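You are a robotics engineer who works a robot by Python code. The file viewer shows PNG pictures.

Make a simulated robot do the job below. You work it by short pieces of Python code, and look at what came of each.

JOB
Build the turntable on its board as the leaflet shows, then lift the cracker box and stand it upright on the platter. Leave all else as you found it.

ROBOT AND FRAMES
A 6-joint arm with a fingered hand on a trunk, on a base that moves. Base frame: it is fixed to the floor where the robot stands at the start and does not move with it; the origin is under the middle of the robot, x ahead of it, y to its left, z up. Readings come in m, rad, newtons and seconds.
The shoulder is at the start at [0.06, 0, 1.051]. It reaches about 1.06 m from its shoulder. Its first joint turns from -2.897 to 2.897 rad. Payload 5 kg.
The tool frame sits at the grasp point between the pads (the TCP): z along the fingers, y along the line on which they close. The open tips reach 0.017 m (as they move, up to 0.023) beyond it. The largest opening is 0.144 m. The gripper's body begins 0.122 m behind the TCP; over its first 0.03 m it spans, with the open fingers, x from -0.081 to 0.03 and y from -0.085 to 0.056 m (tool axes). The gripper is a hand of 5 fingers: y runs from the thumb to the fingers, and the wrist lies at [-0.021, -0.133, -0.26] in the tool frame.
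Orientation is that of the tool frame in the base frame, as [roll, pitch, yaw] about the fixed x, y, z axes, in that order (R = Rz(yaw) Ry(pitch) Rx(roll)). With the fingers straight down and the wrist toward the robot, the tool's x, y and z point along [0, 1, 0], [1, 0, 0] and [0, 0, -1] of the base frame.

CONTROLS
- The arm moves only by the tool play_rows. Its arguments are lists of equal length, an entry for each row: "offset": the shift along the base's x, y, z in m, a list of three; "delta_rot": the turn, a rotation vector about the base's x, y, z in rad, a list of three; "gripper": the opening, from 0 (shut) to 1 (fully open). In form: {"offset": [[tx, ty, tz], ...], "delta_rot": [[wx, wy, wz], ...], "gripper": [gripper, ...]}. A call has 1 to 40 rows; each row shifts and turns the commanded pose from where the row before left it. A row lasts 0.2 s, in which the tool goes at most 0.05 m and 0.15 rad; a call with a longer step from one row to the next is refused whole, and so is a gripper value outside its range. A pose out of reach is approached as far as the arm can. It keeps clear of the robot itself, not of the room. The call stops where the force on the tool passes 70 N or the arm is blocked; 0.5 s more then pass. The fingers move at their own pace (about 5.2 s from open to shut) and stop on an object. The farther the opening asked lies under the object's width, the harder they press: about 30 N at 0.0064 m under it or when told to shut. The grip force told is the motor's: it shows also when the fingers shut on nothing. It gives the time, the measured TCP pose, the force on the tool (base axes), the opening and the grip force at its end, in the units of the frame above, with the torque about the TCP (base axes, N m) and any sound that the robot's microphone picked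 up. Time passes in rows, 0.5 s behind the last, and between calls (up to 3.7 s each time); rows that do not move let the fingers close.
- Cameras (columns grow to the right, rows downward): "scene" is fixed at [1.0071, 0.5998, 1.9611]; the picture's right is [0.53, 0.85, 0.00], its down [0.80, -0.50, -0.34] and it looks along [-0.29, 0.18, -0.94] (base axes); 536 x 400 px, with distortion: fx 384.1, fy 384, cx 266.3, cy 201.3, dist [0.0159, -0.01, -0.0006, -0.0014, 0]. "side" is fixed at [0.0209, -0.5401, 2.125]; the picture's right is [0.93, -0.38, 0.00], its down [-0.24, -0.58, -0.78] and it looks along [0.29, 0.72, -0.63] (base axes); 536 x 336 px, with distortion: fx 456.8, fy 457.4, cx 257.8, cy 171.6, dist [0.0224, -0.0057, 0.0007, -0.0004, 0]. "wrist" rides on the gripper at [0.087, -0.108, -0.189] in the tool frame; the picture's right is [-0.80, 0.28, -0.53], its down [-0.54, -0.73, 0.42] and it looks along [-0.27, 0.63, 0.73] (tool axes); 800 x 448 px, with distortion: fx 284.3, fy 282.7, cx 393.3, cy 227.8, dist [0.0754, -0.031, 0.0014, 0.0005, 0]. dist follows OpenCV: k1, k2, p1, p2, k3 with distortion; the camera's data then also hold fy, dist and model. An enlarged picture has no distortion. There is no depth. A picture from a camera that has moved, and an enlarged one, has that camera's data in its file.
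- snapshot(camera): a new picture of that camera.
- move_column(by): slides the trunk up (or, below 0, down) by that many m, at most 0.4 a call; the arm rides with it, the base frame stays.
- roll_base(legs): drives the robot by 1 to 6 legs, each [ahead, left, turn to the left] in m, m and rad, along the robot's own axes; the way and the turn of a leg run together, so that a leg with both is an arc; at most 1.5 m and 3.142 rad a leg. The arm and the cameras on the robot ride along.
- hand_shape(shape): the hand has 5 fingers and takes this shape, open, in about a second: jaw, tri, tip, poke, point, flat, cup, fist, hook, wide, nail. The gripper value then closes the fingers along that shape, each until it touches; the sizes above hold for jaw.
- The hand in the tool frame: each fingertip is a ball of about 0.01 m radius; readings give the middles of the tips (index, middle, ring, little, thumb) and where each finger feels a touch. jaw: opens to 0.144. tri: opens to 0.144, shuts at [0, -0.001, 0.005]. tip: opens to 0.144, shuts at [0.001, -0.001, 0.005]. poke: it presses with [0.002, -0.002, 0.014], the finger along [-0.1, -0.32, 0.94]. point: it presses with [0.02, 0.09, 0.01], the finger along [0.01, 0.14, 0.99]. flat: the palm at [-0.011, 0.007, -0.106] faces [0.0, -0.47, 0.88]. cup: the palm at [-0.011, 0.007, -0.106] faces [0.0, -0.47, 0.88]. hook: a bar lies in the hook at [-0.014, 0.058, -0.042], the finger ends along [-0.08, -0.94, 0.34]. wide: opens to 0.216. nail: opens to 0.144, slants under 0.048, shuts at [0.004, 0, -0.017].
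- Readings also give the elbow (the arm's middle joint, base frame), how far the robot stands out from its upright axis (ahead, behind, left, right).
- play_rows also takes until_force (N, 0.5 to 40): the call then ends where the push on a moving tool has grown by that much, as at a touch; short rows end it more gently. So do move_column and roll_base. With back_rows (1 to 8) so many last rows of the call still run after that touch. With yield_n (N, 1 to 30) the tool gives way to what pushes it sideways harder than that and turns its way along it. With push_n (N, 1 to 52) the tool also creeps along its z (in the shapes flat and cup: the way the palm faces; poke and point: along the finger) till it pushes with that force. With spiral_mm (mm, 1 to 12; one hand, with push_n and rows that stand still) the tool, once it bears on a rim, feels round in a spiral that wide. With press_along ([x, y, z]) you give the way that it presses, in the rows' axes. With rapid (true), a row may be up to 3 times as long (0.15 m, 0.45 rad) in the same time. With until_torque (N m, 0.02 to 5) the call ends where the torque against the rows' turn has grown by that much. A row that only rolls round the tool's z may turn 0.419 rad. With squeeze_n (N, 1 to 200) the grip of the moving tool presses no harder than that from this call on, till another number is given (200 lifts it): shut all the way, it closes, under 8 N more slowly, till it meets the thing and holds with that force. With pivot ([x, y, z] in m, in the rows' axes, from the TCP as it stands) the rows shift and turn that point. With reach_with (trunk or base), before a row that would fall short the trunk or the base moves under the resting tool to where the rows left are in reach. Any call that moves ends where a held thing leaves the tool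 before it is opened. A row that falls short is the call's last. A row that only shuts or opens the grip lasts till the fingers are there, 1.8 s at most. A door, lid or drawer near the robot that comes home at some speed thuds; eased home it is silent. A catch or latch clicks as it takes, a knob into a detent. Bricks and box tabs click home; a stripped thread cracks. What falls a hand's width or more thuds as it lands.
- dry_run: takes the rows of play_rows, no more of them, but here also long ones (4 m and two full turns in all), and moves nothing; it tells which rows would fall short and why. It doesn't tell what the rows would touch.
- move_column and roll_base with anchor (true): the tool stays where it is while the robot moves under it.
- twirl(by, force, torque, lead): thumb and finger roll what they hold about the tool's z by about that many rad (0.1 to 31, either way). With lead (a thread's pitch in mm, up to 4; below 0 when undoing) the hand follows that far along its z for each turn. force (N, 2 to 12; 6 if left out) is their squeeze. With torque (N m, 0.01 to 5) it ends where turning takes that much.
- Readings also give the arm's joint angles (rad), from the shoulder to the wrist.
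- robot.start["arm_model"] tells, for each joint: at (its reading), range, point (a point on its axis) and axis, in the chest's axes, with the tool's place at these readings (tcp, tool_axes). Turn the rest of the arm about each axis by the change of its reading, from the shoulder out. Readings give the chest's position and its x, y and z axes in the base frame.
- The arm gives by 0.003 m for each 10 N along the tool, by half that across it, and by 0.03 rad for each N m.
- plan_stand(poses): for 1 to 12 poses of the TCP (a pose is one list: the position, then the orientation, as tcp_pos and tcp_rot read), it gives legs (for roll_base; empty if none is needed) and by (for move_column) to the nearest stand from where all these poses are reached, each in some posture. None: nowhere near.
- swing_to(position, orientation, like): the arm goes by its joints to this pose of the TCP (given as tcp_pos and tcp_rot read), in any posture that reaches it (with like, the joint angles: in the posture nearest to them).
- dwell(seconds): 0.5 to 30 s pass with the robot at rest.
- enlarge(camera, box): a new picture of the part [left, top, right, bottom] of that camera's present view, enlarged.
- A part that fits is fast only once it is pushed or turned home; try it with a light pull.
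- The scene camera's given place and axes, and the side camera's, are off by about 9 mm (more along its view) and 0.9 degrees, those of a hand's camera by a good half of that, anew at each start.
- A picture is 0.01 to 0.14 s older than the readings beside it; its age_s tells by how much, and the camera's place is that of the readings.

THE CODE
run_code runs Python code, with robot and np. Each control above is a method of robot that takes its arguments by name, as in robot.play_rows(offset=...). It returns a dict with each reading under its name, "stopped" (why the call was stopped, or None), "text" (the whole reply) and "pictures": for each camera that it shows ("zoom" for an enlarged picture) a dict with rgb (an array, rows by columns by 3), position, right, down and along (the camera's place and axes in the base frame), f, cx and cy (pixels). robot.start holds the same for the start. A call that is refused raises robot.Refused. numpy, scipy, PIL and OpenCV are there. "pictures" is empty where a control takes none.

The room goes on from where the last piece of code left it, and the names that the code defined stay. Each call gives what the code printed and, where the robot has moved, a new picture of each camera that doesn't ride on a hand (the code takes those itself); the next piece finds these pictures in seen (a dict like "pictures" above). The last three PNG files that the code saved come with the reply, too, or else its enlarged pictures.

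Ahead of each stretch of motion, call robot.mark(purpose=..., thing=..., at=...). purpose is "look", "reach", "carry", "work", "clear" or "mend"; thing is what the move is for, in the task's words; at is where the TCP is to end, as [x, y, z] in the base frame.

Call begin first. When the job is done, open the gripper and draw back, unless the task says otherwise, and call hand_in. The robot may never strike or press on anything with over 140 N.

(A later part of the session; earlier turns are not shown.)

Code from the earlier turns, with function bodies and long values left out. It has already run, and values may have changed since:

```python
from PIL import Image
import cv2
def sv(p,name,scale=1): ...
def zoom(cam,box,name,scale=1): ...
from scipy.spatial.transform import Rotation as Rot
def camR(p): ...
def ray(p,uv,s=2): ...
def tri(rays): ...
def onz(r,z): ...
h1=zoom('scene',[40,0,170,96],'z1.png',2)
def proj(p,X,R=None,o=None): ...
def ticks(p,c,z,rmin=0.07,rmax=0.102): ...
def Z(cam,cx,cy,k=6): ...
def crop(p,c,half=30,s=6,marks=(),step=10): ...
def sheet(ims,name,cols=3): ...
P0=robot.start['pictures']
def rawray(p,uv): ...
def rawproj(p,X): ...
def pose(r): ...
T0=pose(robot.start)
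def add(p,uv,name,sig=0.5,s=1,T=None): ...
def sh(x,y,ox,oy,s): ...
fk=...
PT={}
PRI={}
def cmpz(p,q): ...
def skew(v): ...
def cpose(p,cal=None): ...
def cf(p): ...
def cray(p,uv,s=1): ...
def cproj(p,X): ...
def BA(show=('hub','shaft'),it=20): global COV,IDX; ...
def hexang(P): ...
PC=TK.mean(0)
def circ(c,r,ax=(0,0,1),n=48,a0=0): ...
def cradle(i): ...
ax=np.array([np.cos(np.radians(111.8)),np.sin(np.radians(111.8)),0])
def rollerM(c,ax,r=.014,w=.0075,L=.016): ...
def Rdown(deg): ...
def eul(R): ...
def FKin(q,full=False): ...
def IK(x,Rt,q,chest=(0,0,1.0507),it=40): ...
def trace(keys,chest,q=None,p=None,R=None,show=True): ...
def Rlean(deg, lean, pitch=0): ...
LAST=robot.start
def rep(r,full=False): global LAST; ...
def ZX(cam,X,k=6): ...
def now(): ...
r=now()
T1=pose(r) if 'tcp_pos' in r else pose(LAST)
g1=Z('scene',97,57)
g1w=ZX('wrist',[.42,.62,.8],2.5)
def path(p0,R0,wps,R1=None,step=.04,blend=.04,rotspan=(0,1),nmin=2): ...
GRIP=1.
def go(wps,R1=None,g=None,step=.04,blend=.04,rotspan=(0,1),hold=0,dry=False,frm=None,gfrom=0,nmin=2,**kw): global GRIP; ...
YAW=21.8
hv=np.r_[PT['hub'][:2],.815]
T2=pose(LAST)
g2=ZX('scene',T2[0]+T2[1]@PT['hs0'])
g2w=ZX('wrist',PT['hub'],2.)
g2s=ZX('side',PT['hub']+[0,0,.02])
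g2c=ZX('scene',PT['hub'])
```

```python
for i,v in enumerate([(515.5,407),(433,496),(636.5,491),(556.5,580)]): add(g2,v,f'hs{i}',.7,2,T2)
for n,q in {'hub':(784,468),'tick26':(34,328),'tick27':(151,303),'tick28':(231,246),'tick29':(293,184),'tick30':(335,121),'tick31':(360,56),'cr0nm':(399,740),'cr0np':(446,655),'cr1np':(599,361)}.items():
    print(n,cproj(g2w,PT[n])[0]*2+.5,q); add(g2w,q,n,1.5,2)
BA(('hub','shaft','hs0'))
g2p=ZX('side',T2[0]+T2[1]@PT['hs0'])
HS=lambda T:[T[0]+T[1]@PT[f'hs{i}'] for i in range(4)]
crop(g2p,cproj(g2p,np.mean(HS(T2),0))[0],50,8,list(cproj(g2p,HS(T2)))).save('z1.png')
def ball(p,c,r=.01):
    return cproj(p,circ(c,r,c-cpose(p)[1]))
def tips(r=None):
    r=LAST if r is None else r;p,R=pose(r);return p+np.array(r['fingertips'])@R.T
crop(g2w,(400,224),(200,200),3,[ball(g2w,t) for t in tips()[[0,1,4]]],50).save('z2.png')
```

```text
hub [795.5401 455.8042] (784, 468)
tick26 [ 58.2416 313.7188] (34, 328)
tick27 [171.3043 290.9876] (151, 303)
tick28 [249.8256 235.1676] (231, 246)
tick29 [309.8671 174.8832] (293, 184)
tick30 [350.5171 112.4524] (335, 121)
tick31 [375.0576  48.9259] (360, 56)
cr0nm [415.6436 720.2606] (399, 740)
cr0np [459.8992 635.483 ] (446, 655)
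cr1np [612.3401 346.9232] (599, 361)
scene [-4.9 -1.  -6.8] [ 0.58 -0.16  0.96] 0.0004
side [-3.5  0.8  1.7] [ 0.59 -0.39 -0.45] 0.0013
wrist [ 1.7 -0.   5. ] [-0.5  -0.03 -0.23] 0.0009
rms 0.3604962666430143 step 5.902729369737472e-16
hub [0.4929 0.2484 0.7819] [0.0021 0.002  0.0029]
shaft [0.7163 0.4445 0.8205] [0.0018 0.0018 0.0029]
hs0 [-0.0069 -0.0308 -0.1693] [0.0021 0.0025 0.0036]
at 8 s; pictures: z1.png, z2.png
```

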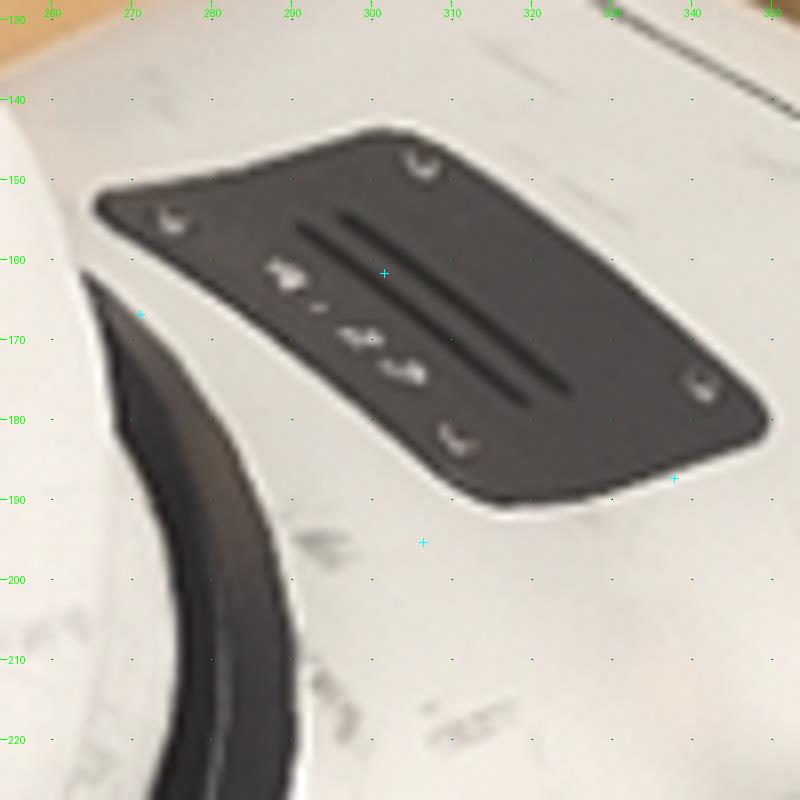

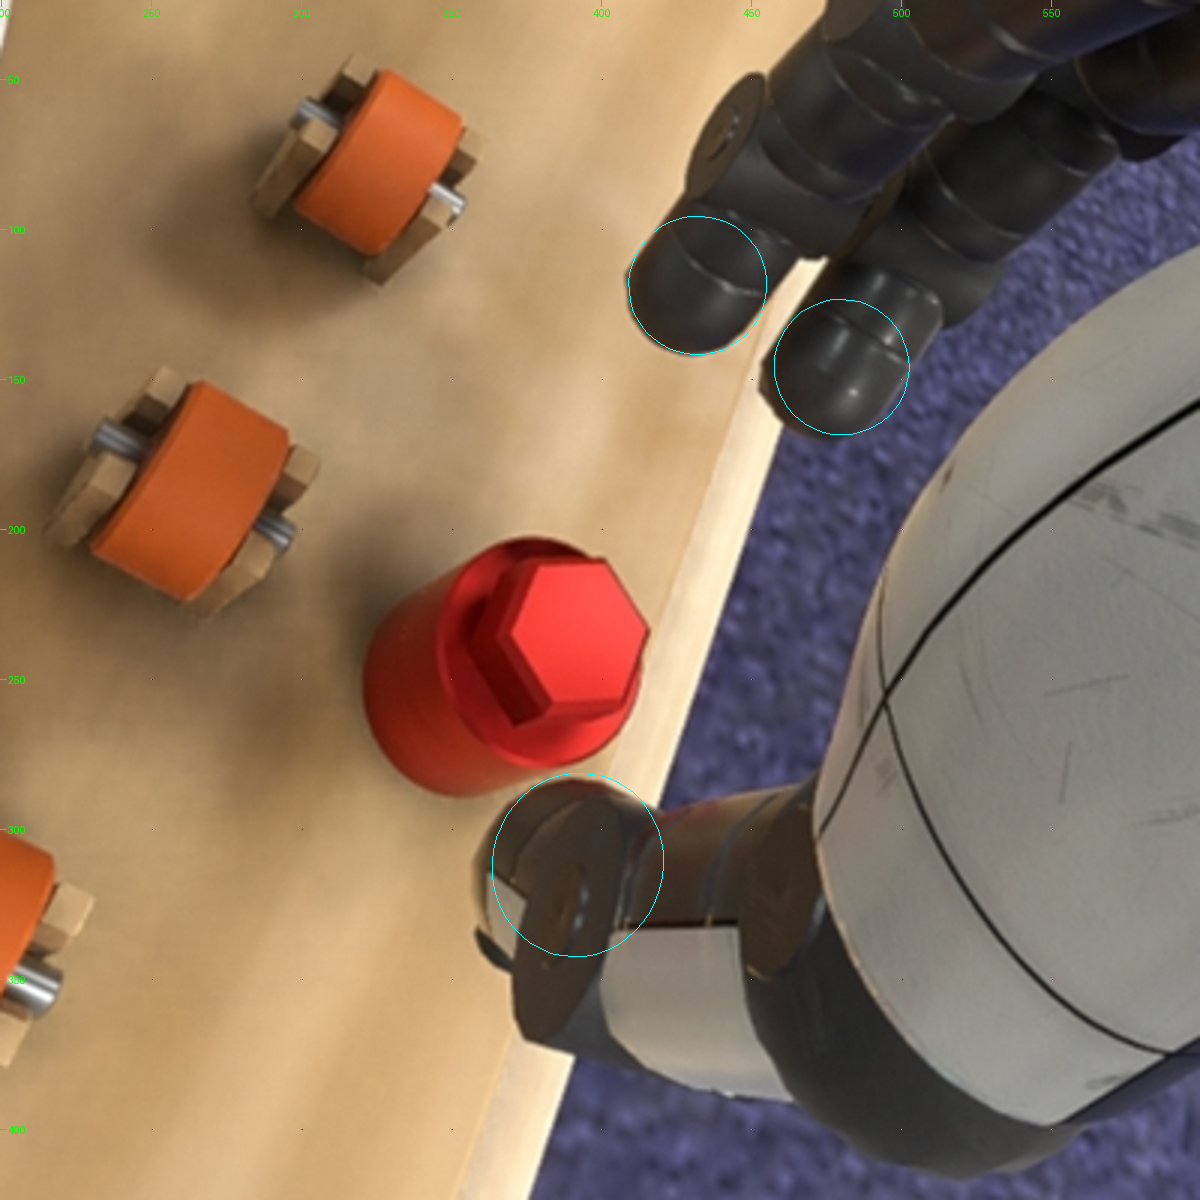

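```python
for i,v in enumerate([(275,154.7),(310.4,182),(306.2,147.8),(341.2,175.5)]): add(g2p,v,f'hs{i}',.7,1,T2)
for n,i,q,s in (('ft2i',0,(695,287),1.5),('ft2m',1,(833,372),1.5),('ft2t',4,(570,872),3)):
    PRI[n]=(np.array(LAST['fingertips'][i]),.0005);add(g2w,sh(*q,200,24,3),n,s,1,T2)
BA(('hub','shaft','hs0','B1'))
print(T2[1].T@(PT['hub']-T2[0]))
```

```text
scene [ -1.5  -2.1 -12. ] [ 0.57 -0.22  0.86] 0.0008
side [-0.8  1.  -4.6] [ 0.66 -0.49 -0.5 ] 0.0012
wrist [ 2.9 -0.4  4.9] [-0.45 -0.15 -0.32] -0.0008
rms 0.3839352037566585 step 1.0713393921466255e-15
hub [0.4938 0.2481 0.7822] [0.0014 0.0007 0.0018]
shaft [0.7177 0.4455 0.8208] [0.0012 0.0006 0.0019]
hs0 [-0.0067 -0.0267 -0.176 ] [0.001  0.0012 0.0019]
B1 [0.7371 0.679  0.7393] [0.001  0.0007 0.0019]
[-0.0013 -0.0025  0.0332]
at 8 s; pictures: none, as the robot has not moved
```

```python
Rg=Rdown(YAW)
tg=np.r_[PT['hub'][:2],.7655]-.0008*Rg[:,1]+.0003*Rg[:,0]
robot.mark(purpose='reach',thing='red hub',at=tg.tolist())
go([tg],Rg,.33,step=.015)
def grip(g,n=1,**kw):
    global GRIP
    GRIP=g
    return rep(robot.play_rows(offset=[[0,0,0]]*n,delta_rot=[[0,0,0]]*n,gripper=[g]*n,**kw))
T3=pose(LAST);g3w=ZX('wrist',PT['hub'],4)
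print(cproj(g3w,PT['hub']))
def hubM(top,ang=21.8,R=np.eye(3)):
    top=np.array(top);f=lambda P:top+P@R.T
    return [f(circ([0,0,0],.0111,n=6,a0=np.radians(ang))),f(circ([0,0,-.012],.0127,n=6,a0=np.radians(ang))),f(circ([0,0,-.013],.017)),f(circ([0,0,-.042],.017))]
crop(g3w,(400,224),(300,220),2,[cproj(g3w,m) for m in hubM(PT['hub'])]+[ball(g3w,t) for t in tips()[[0,1,4]]],50).save('z1.png')
```

```text
t 9.4 stop None | p [0.4932 0.2464 0.7655] yaw 21.67 z [-0.0009  0.0039 -1.    ] | F [0.4, 0.0, -0.2] M [-0.03, -0.02, -0.02] w 0.0483 ff 0.1
   fingertips [[0.0116, 0.035, 0.0045], [-0.0134, 0.0322, 0.0061], [-0.0356, -0.0095, -0.0795], [-0.0521, -0.0123, -0.0883], [0.0001, -0.0346, 0.004]]
   joint angles [-0.508, -0.054, 0.0, 2.311, -0.375, 0.291, 0.323]
   joints allow a turn about the tool's z of [0.0, 0.0]
   chest position [-0.0004, 0.0008, 0.9014]
[[401.1543 226.1283]]
at 9 s; pictures: scene, side, z1.png
```

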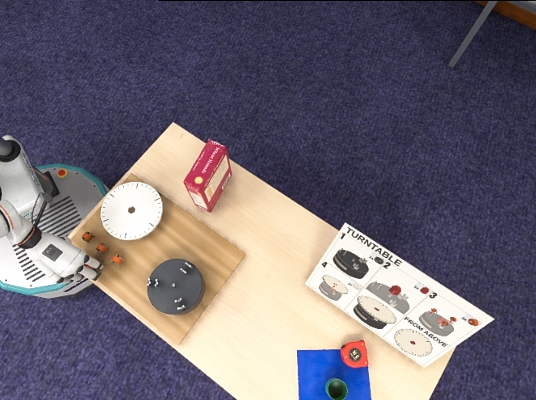

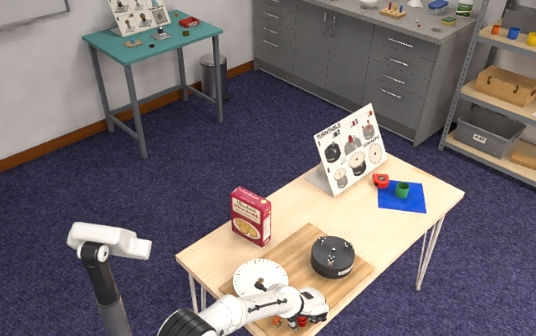

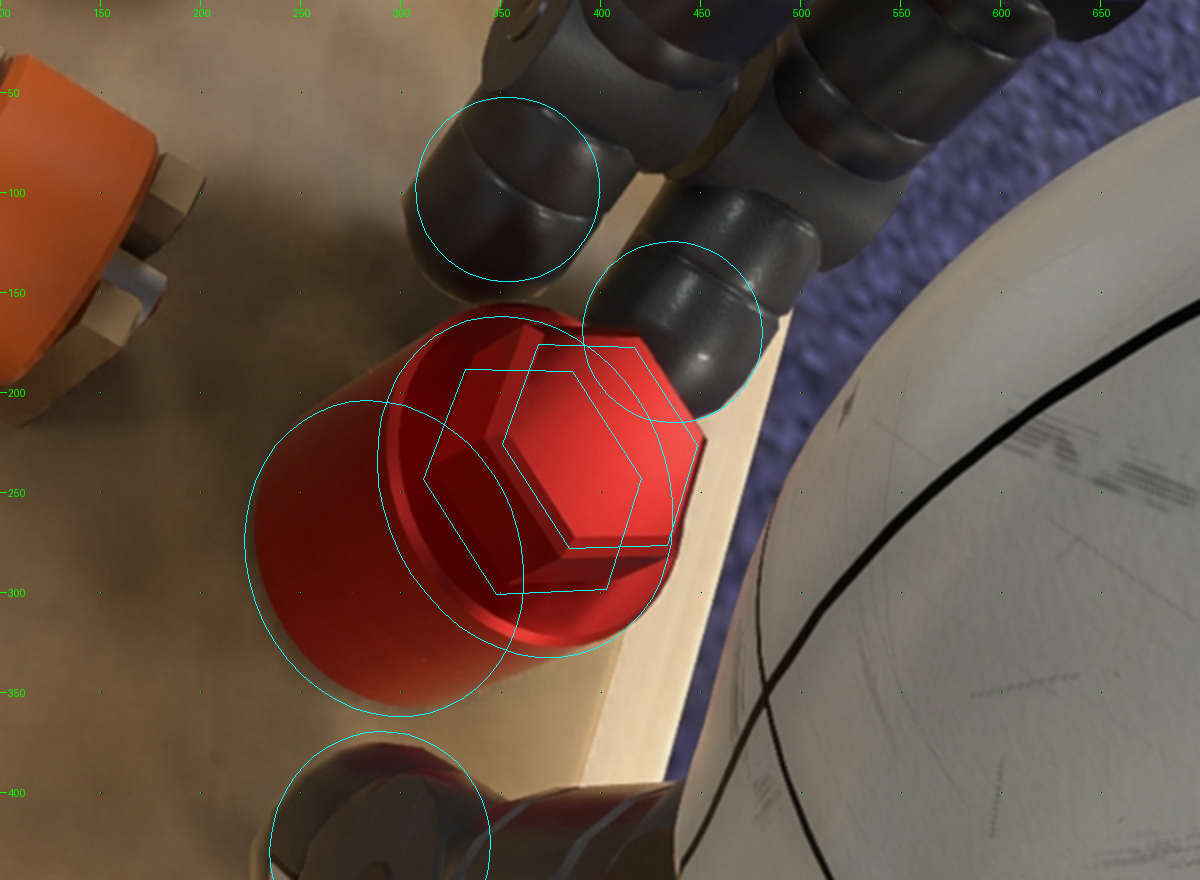

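```python
add(g3w,sh(606.5,436,100,4,2),'hub',2)
for n in('ft2i','ft2m','ft2t'): PRI[n]=(PRI[n][0],.001)
BA(('hub','shaft'))
print(T3[1].T@(PT['hub']-T3[0]))
grip(0,2,squeeze_n=22)
T4=pose(LAST);g4w=ZX('wrist',PT['hub'],4);g4s=ZX('side',PT['hub'])
crop(g4w,(400,224),(300,220),2,[cproj(g4w,m) for m in hubM(PT['hub'])]+[ball(g4w,t) for t in tips()[[0,1,4]]],50).save('z1.png')
crop(g4s,cproj(g4s,PT['hub']-[0,0,.02])[0],70,5,[cproj(g4s,m) for m in hubM(PT['hub'])],20).save('z2.png')
```

```text
scene [ -1.5  -2.3 -12.2] [ 0.57 -0.21  0.86] 0.0007
side [-1.   0.7 -4.2] [ 0.66 -0.49 -0.49] 0.0009
wrist [ 3.  -0.2  4.7] [-0.4  -0.17 -0.25] -0.0006
rms 0.39437379322738847 step 8.907384235497424e-16
hub [0.4937 0.2483 0.7826] [0.0015 0.0008 0.002 ]
shaft [0.7176 0.4456 0.8212] [0.0012 0.0007 0.002 ]
[ 0.0016  0.0012 -0.0171]
t 11.5 stop None | p [0.4936 0.2467 0.7656] yaw 21.67 z [ 0.0009  0.0047 -1.    ] | F [0.8, 0.2, -0.9] M [0.0, -0.06, -0.03] w 0.026 ff 15.4
   mean force [0.89, 0.1, 0.1]
   fingertips [[0.0117, 0.023, 0.0061], [-0.0123, 0.0201, 0.0048], [-0.0352, -0.0092, -0.0897], [-0.0521, -0.009, -0.0971], [-0.0003, -0.0239, 0.0034]]
   touch [[0.01, 0.0168, 0.0049], [-0.0068, 0.0143, 0.0036], None, None, [0.0008, -0.0158, 0.0035]]
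   joint angles [-0.508, -0.054, 0.0, 2.311, -0.379, 0.291, 0.328]
   joints allow a turn about the tool's z of [0.0, 0.0]
   chest position [-0.0003, 0.0008, 0.9014]
at 12 s; pictures: scene, side, z1.png, z2.png
```

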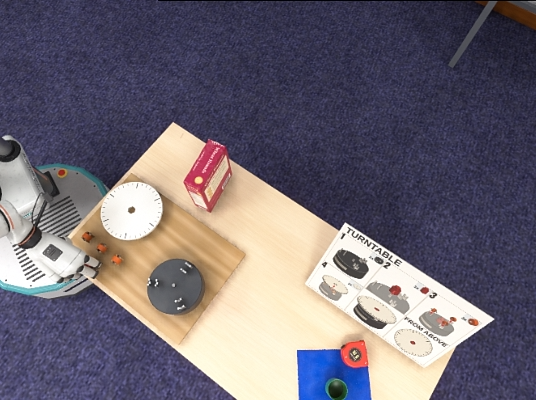

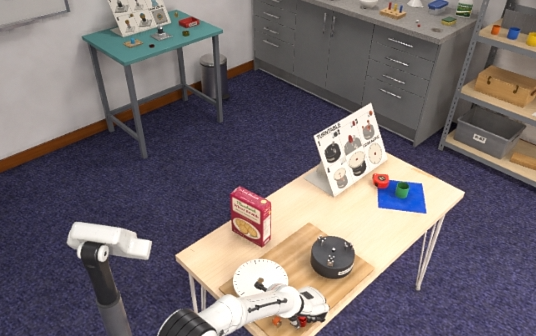

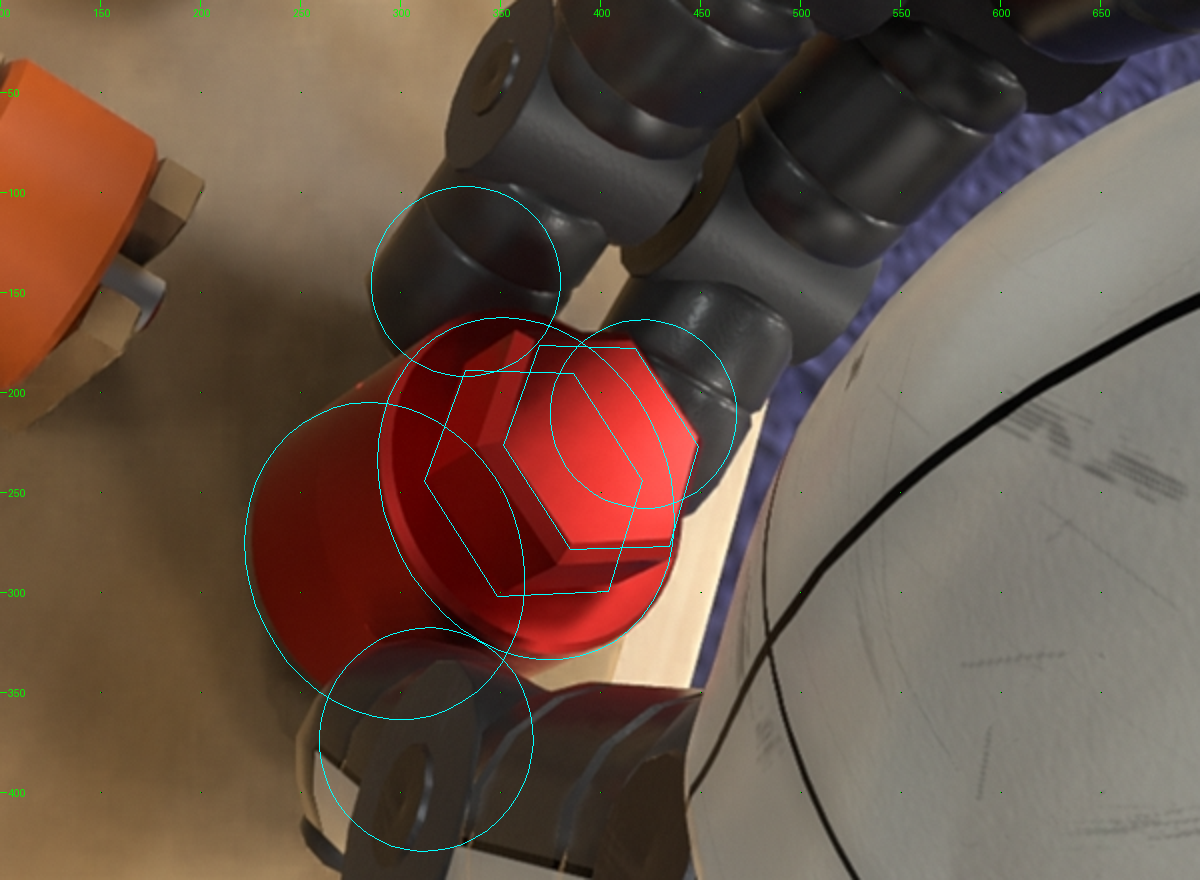

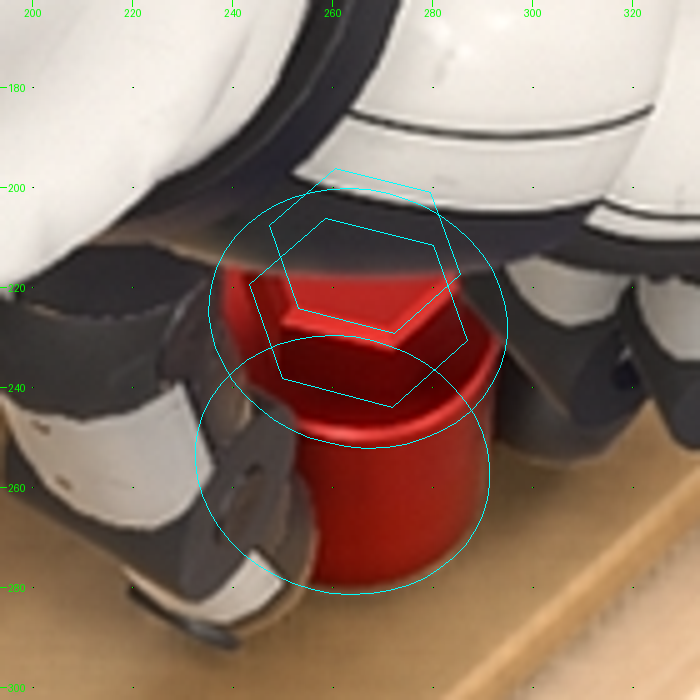

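```python
hub_t=T4[1].T@(PT['hub']-T4[0])
tg=PT['shaft']+[0,0,.043+.005]-T4[1]@hub_t;print(hub_t,tg)
robot.mark(purpose='carry',thing='red hub',at=(tg-[0,0,.018]).tolist())
p=T4[0]
go([[p[0],p[1],.84],[.62,.36,.885],[tg[0],tg[1],.882],tg],step=.035,blend=.03)
def look_hub():
    global T5,g5w,g5s,g5
    T5=pose(LAST);top=T5[0]+T5[1]@hub_t
    g5=ZX('scene',np.mean(HS(T5),0));g5w=ZX('wrist',top-[0,0,.04],2.5);g5s=ZX('side',top)
    fks=[PT['fk'+k] for k in fk]
    crop(g5w,(400,224),(400,224),2,[cproj(g5w,m) for m in hubM(top)]+list(cproj(g5w,fks)),50).save('z1.png')
    crop(g5s,cproj(g5s,top-[0,0,.03])[0],(110,80),6,[cproj(g5s,m) for m in hubM(top)]+list(cproj(g5s,fks+[PT['shaft']])),20).save('z2.png')
    crop(g5,cproj(g5,np.mean(HS(T5),0))[0],80,5,list(cproj(g5,HS(T5))),20).save('z3.png')
look_hub()
```

```text
[ 0.0015  0.0007 -0.017 ] [0.7174 0.444  0.8521]
t 14.0 stop stopped in row 10: the held thing left the tool; the commanded pose is now the measured one | p [0.6509 0.3898 0.8849] yaw 21.78 z [-0.0059 -0.0002 -1.    ] | F [0.4, 0.0, -0.2] M [0.05, -0.01, 0.01] w 0.0028 ff 0.0
   fingertips [[0.0118, 0.0134, 0.0065], [-0.0114, 0.0099, 0.006], [-0.0354, -0.0096, -0.0785], [-0.052, -0.0125, -0.0875], [0.0002, -0.014, 0.0045]]
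   joint angles [-0.59, 0.375, 0.0, 1.459, -0.403, 0.796, 0.117]
   joints allow a turn about the tool's z of [1.571, -1.571]
   chest position [0.0001, 0.0012, 0.9014]
   heard thud
   stopped in row 10 the held thing left the tool; the commanded pose is now the measured one
at 15 s; pictures: scene, side, z1.png, z2.png, z3.png
```

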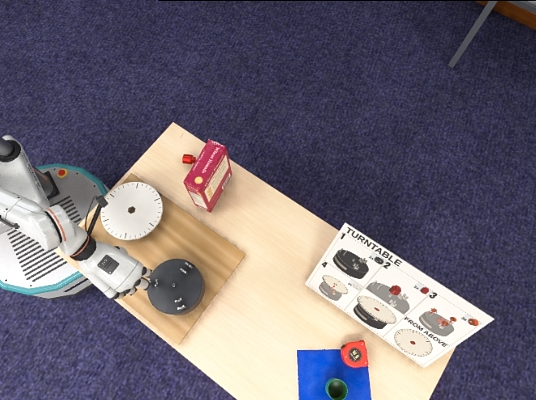

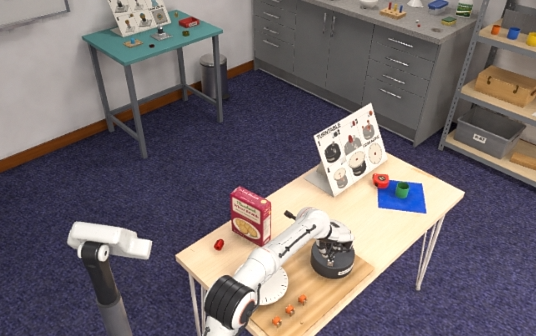

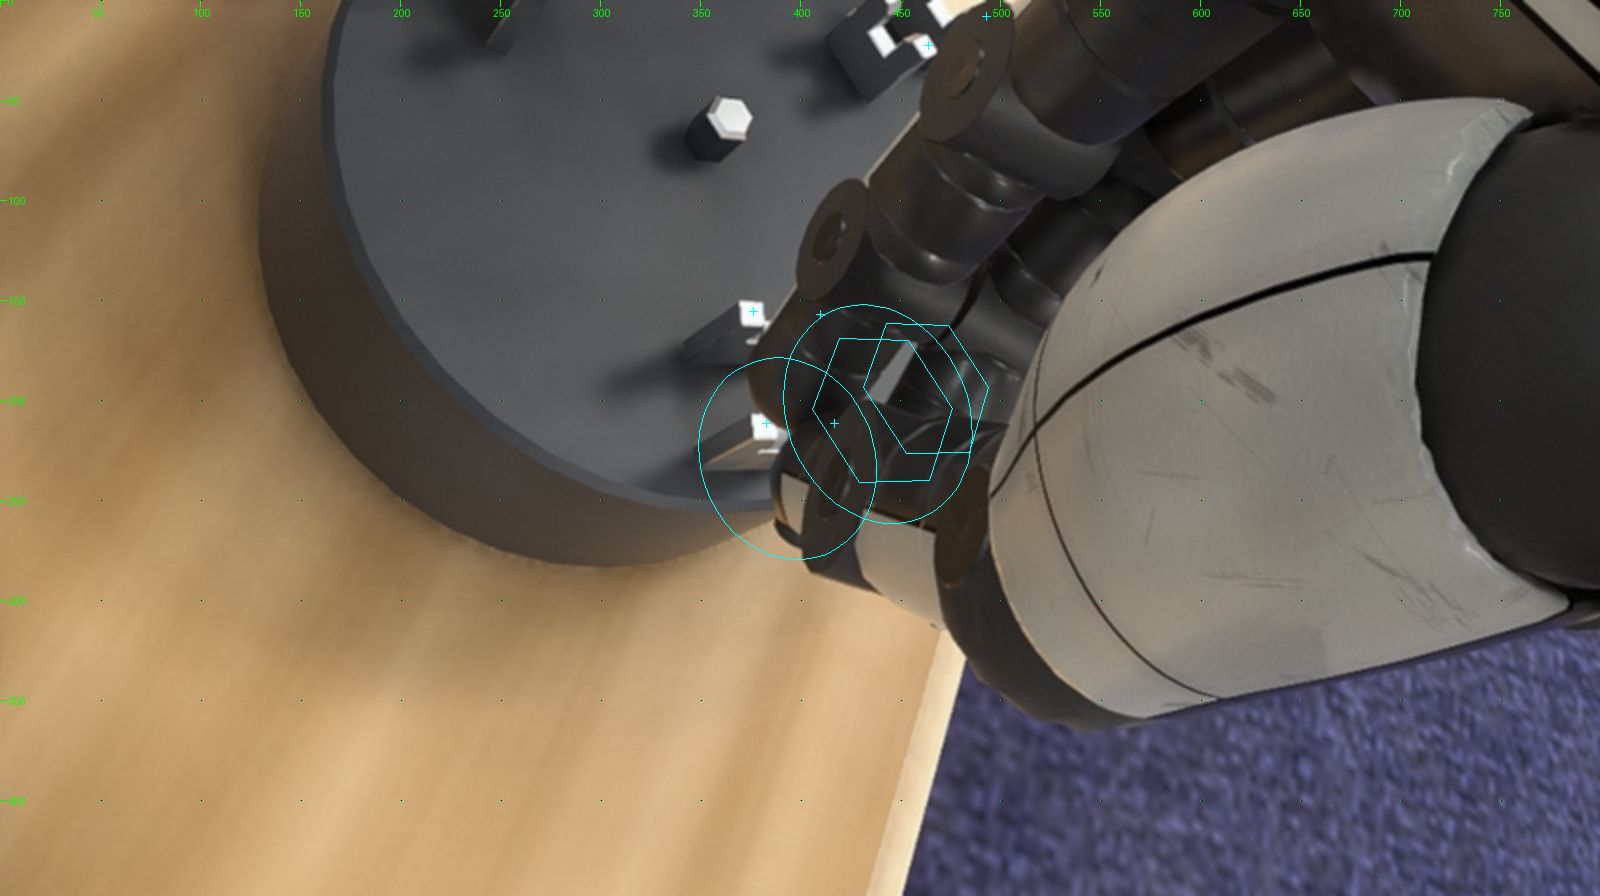

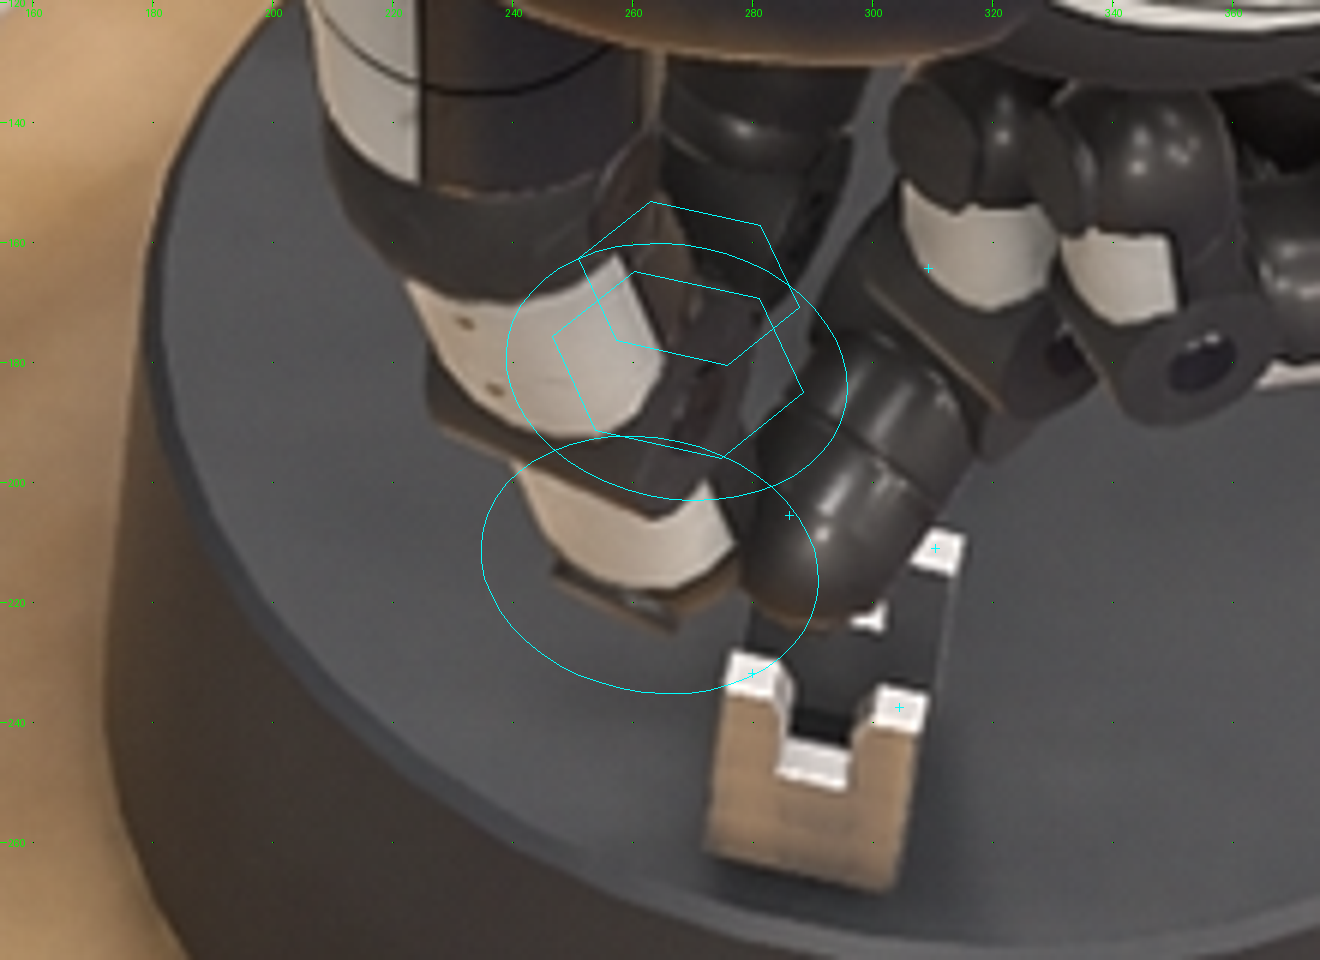

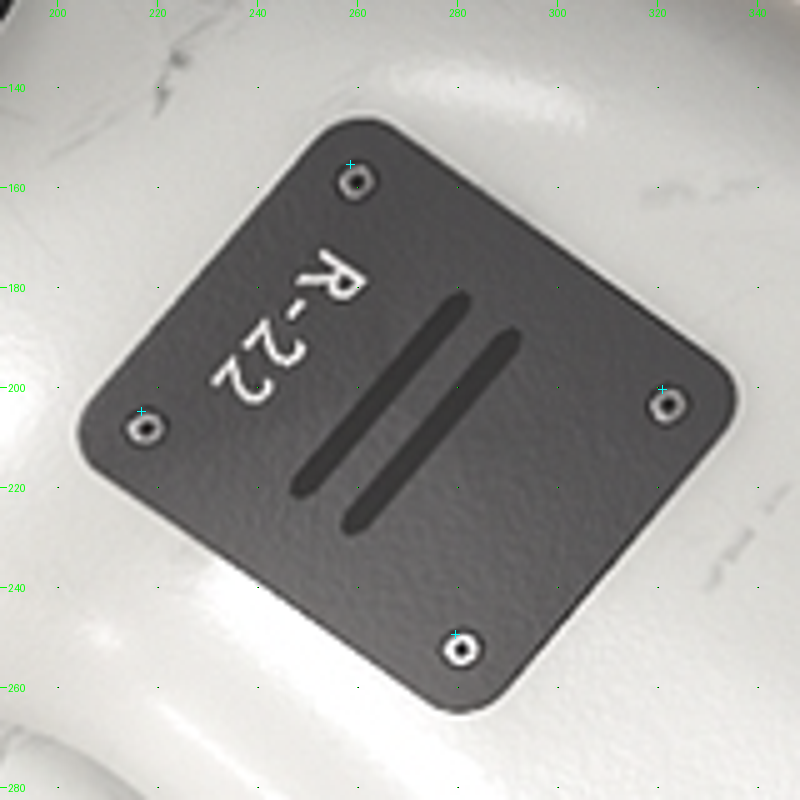

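```python
m1=Z('scene',189,159);m2=Z('side',219,244)
sv(m1,'z1.png',2);sv(m2,'z2.png',2)
q1=ZX('scene',PC);q2=ZX('side',cradle(1))
TK=np.array([PT[f'tick{i}'] for i in range(36)]);PC=TK.mean(0)
sheet([crop(q1,(268,198),198,2,list(cproj(q1,TK)),100),crop(q2,(268,166),(198,166),2,[cproj(q2,m) for i in range(3) for m in rollerM(cradle(i)-[0,0,.008],ax)],100)],'z3.png')
```

```text
at 16 s; pictures: z1.png, z2.png, z3.png
```

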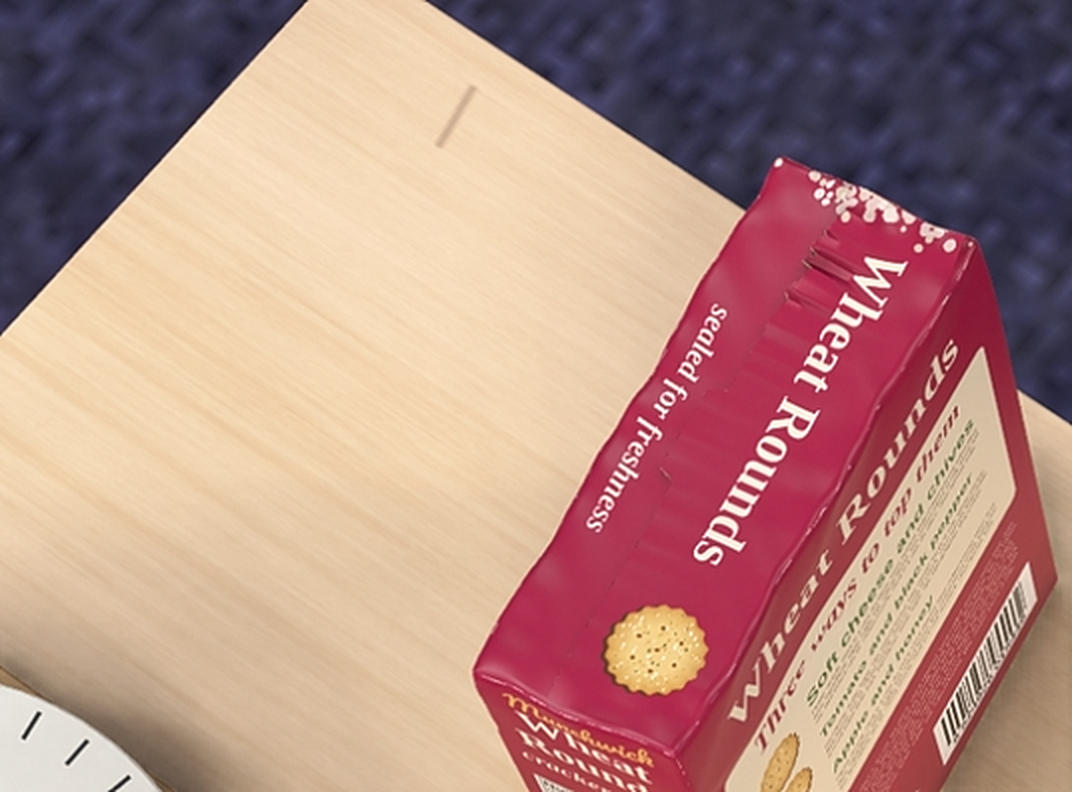

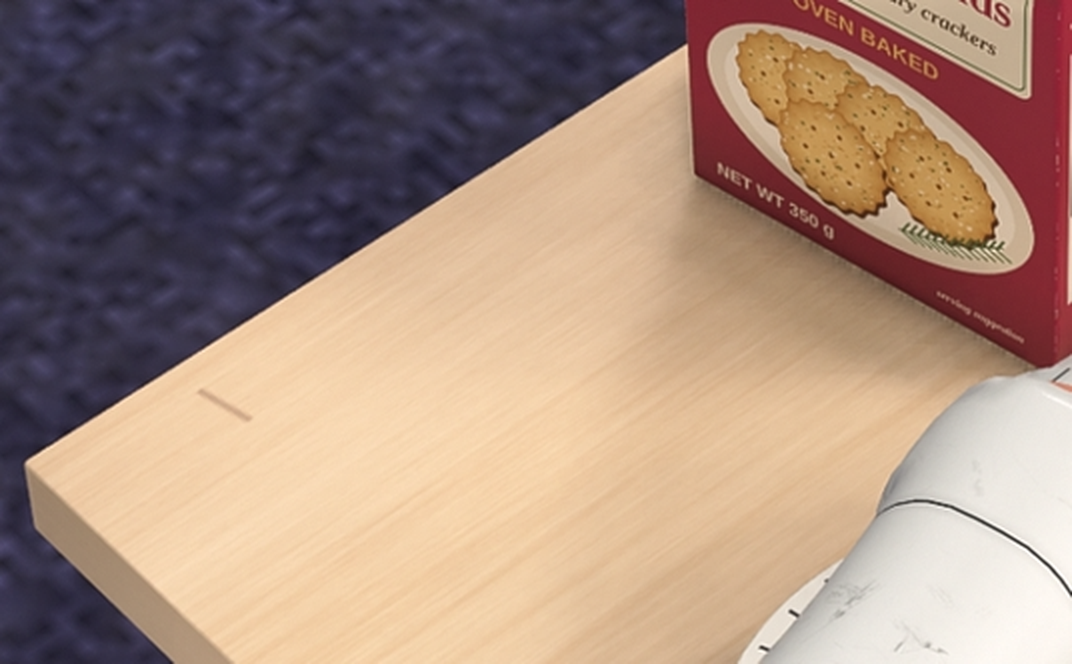

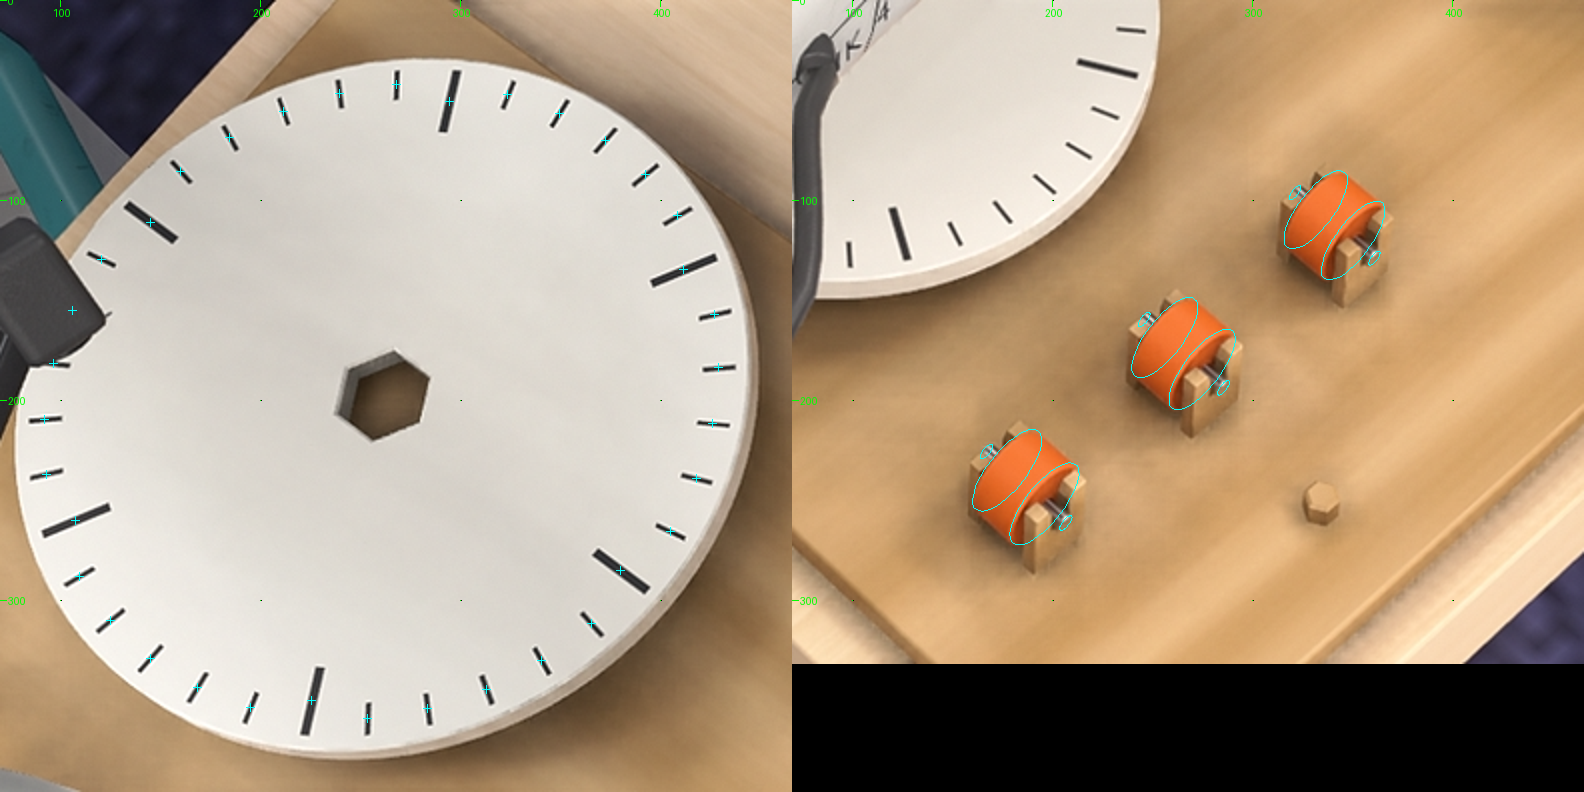

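```python
for i,c in enumerate(('scene','side','wrist')):
    r=robot.snapshot(camera=c);sv(r['pictures'][c],f'z{i+1}.png',2);print(r['text'])
```

```text
taken
taken
taken
at 16 s; pictures: z1.png, z2.png, z3.png
```

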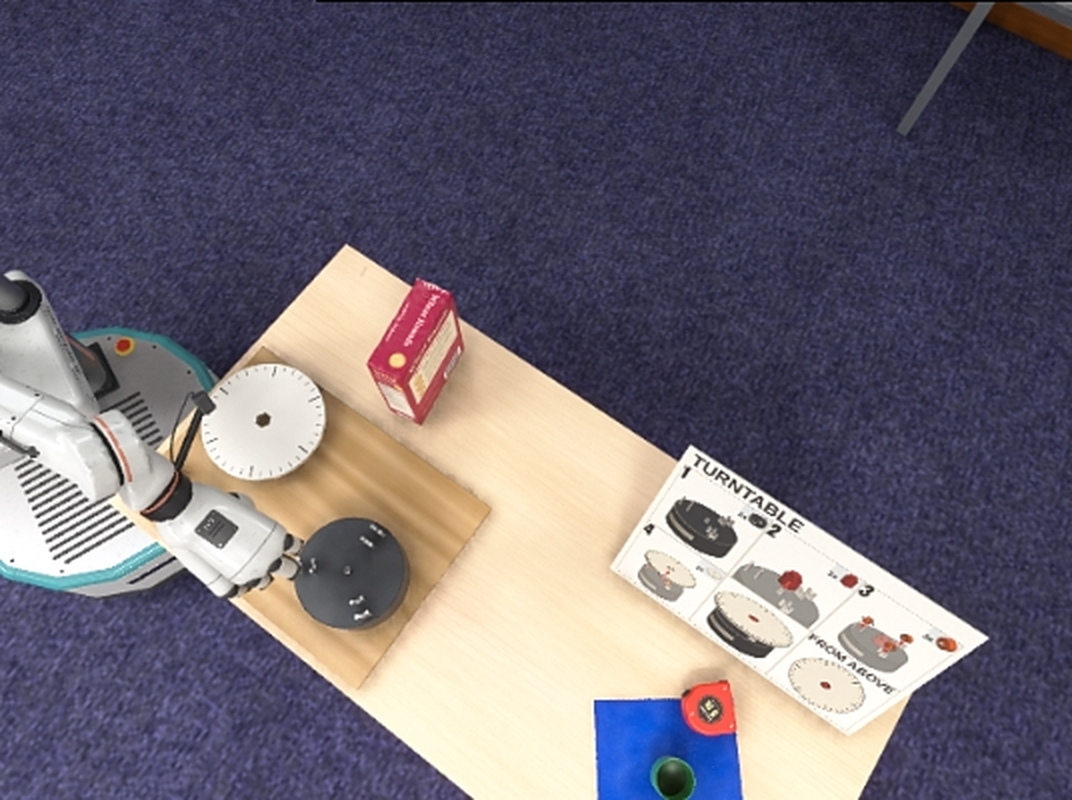

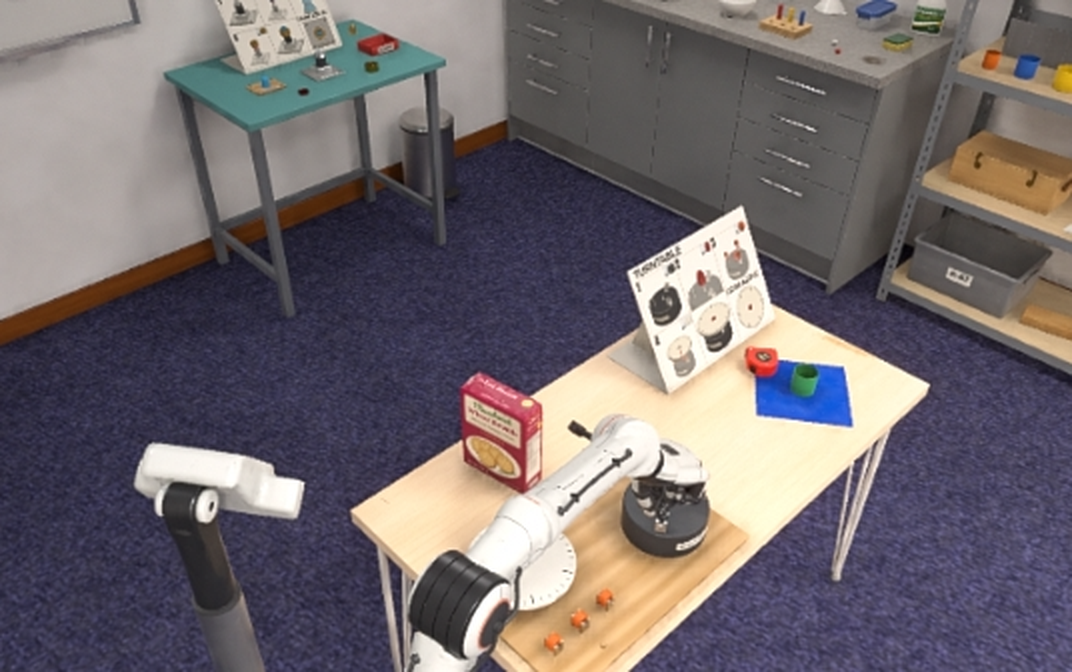

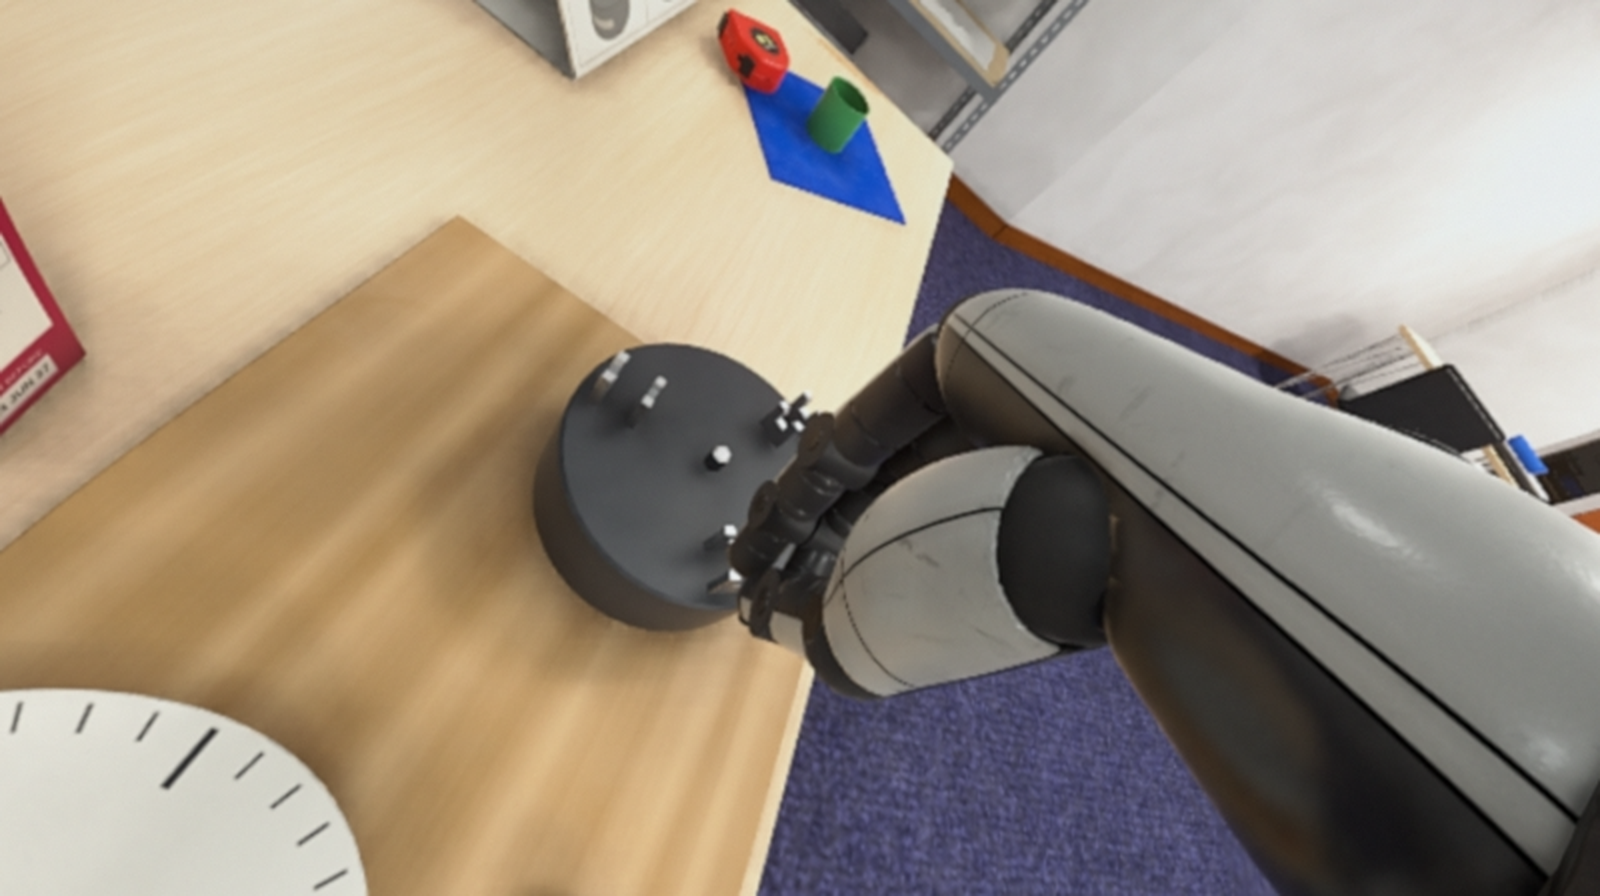

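```python
SE={c:dict(seen[c]) for c in seen};print(SE.keys())
sheet([crop(SE['scene'],(189,159),20,12),crop(SE['side'],(219,244),20,12)],'z1.png')
def crawray(cam,uv,P=None):
    P=dict(P0[cam] if P is None else P);P['cam']=cam;R,o=cpose(P)
    K=np.array([[P['f'],0,P['cx']],[0,P.get('fy',P['f']),P['cy']],[0,0,1]])
    x=cv2.undistortPoints(np.array([[uv]],float),K,np.array(P['dist']))[0,0]
    d=R@np.r_[x,1];return o,d/np.linalg.norm(d)
print(tri([crawray('scene',(188,159)),crawray('side',(219,244))]))
sheet([Image.fromarray(Z('side',x,y,3)['rgb']) for x,y in[(90,280),(200,280),(90,190),(230,190)]],'z2.png',2)
sheet([Image.fromarray(Z('scene',x,y,3)['rgb']) for x,y in[(90,160),(210,140)]],'z3.png',2)
```

```text
dict_keys(['scene', 'side'])
(array([0.3378, 0.6871, 0.7517]), np.float64(0.0012813994265328504))
at 16 s; pictures: z1.png, z2.png, z3.png
```

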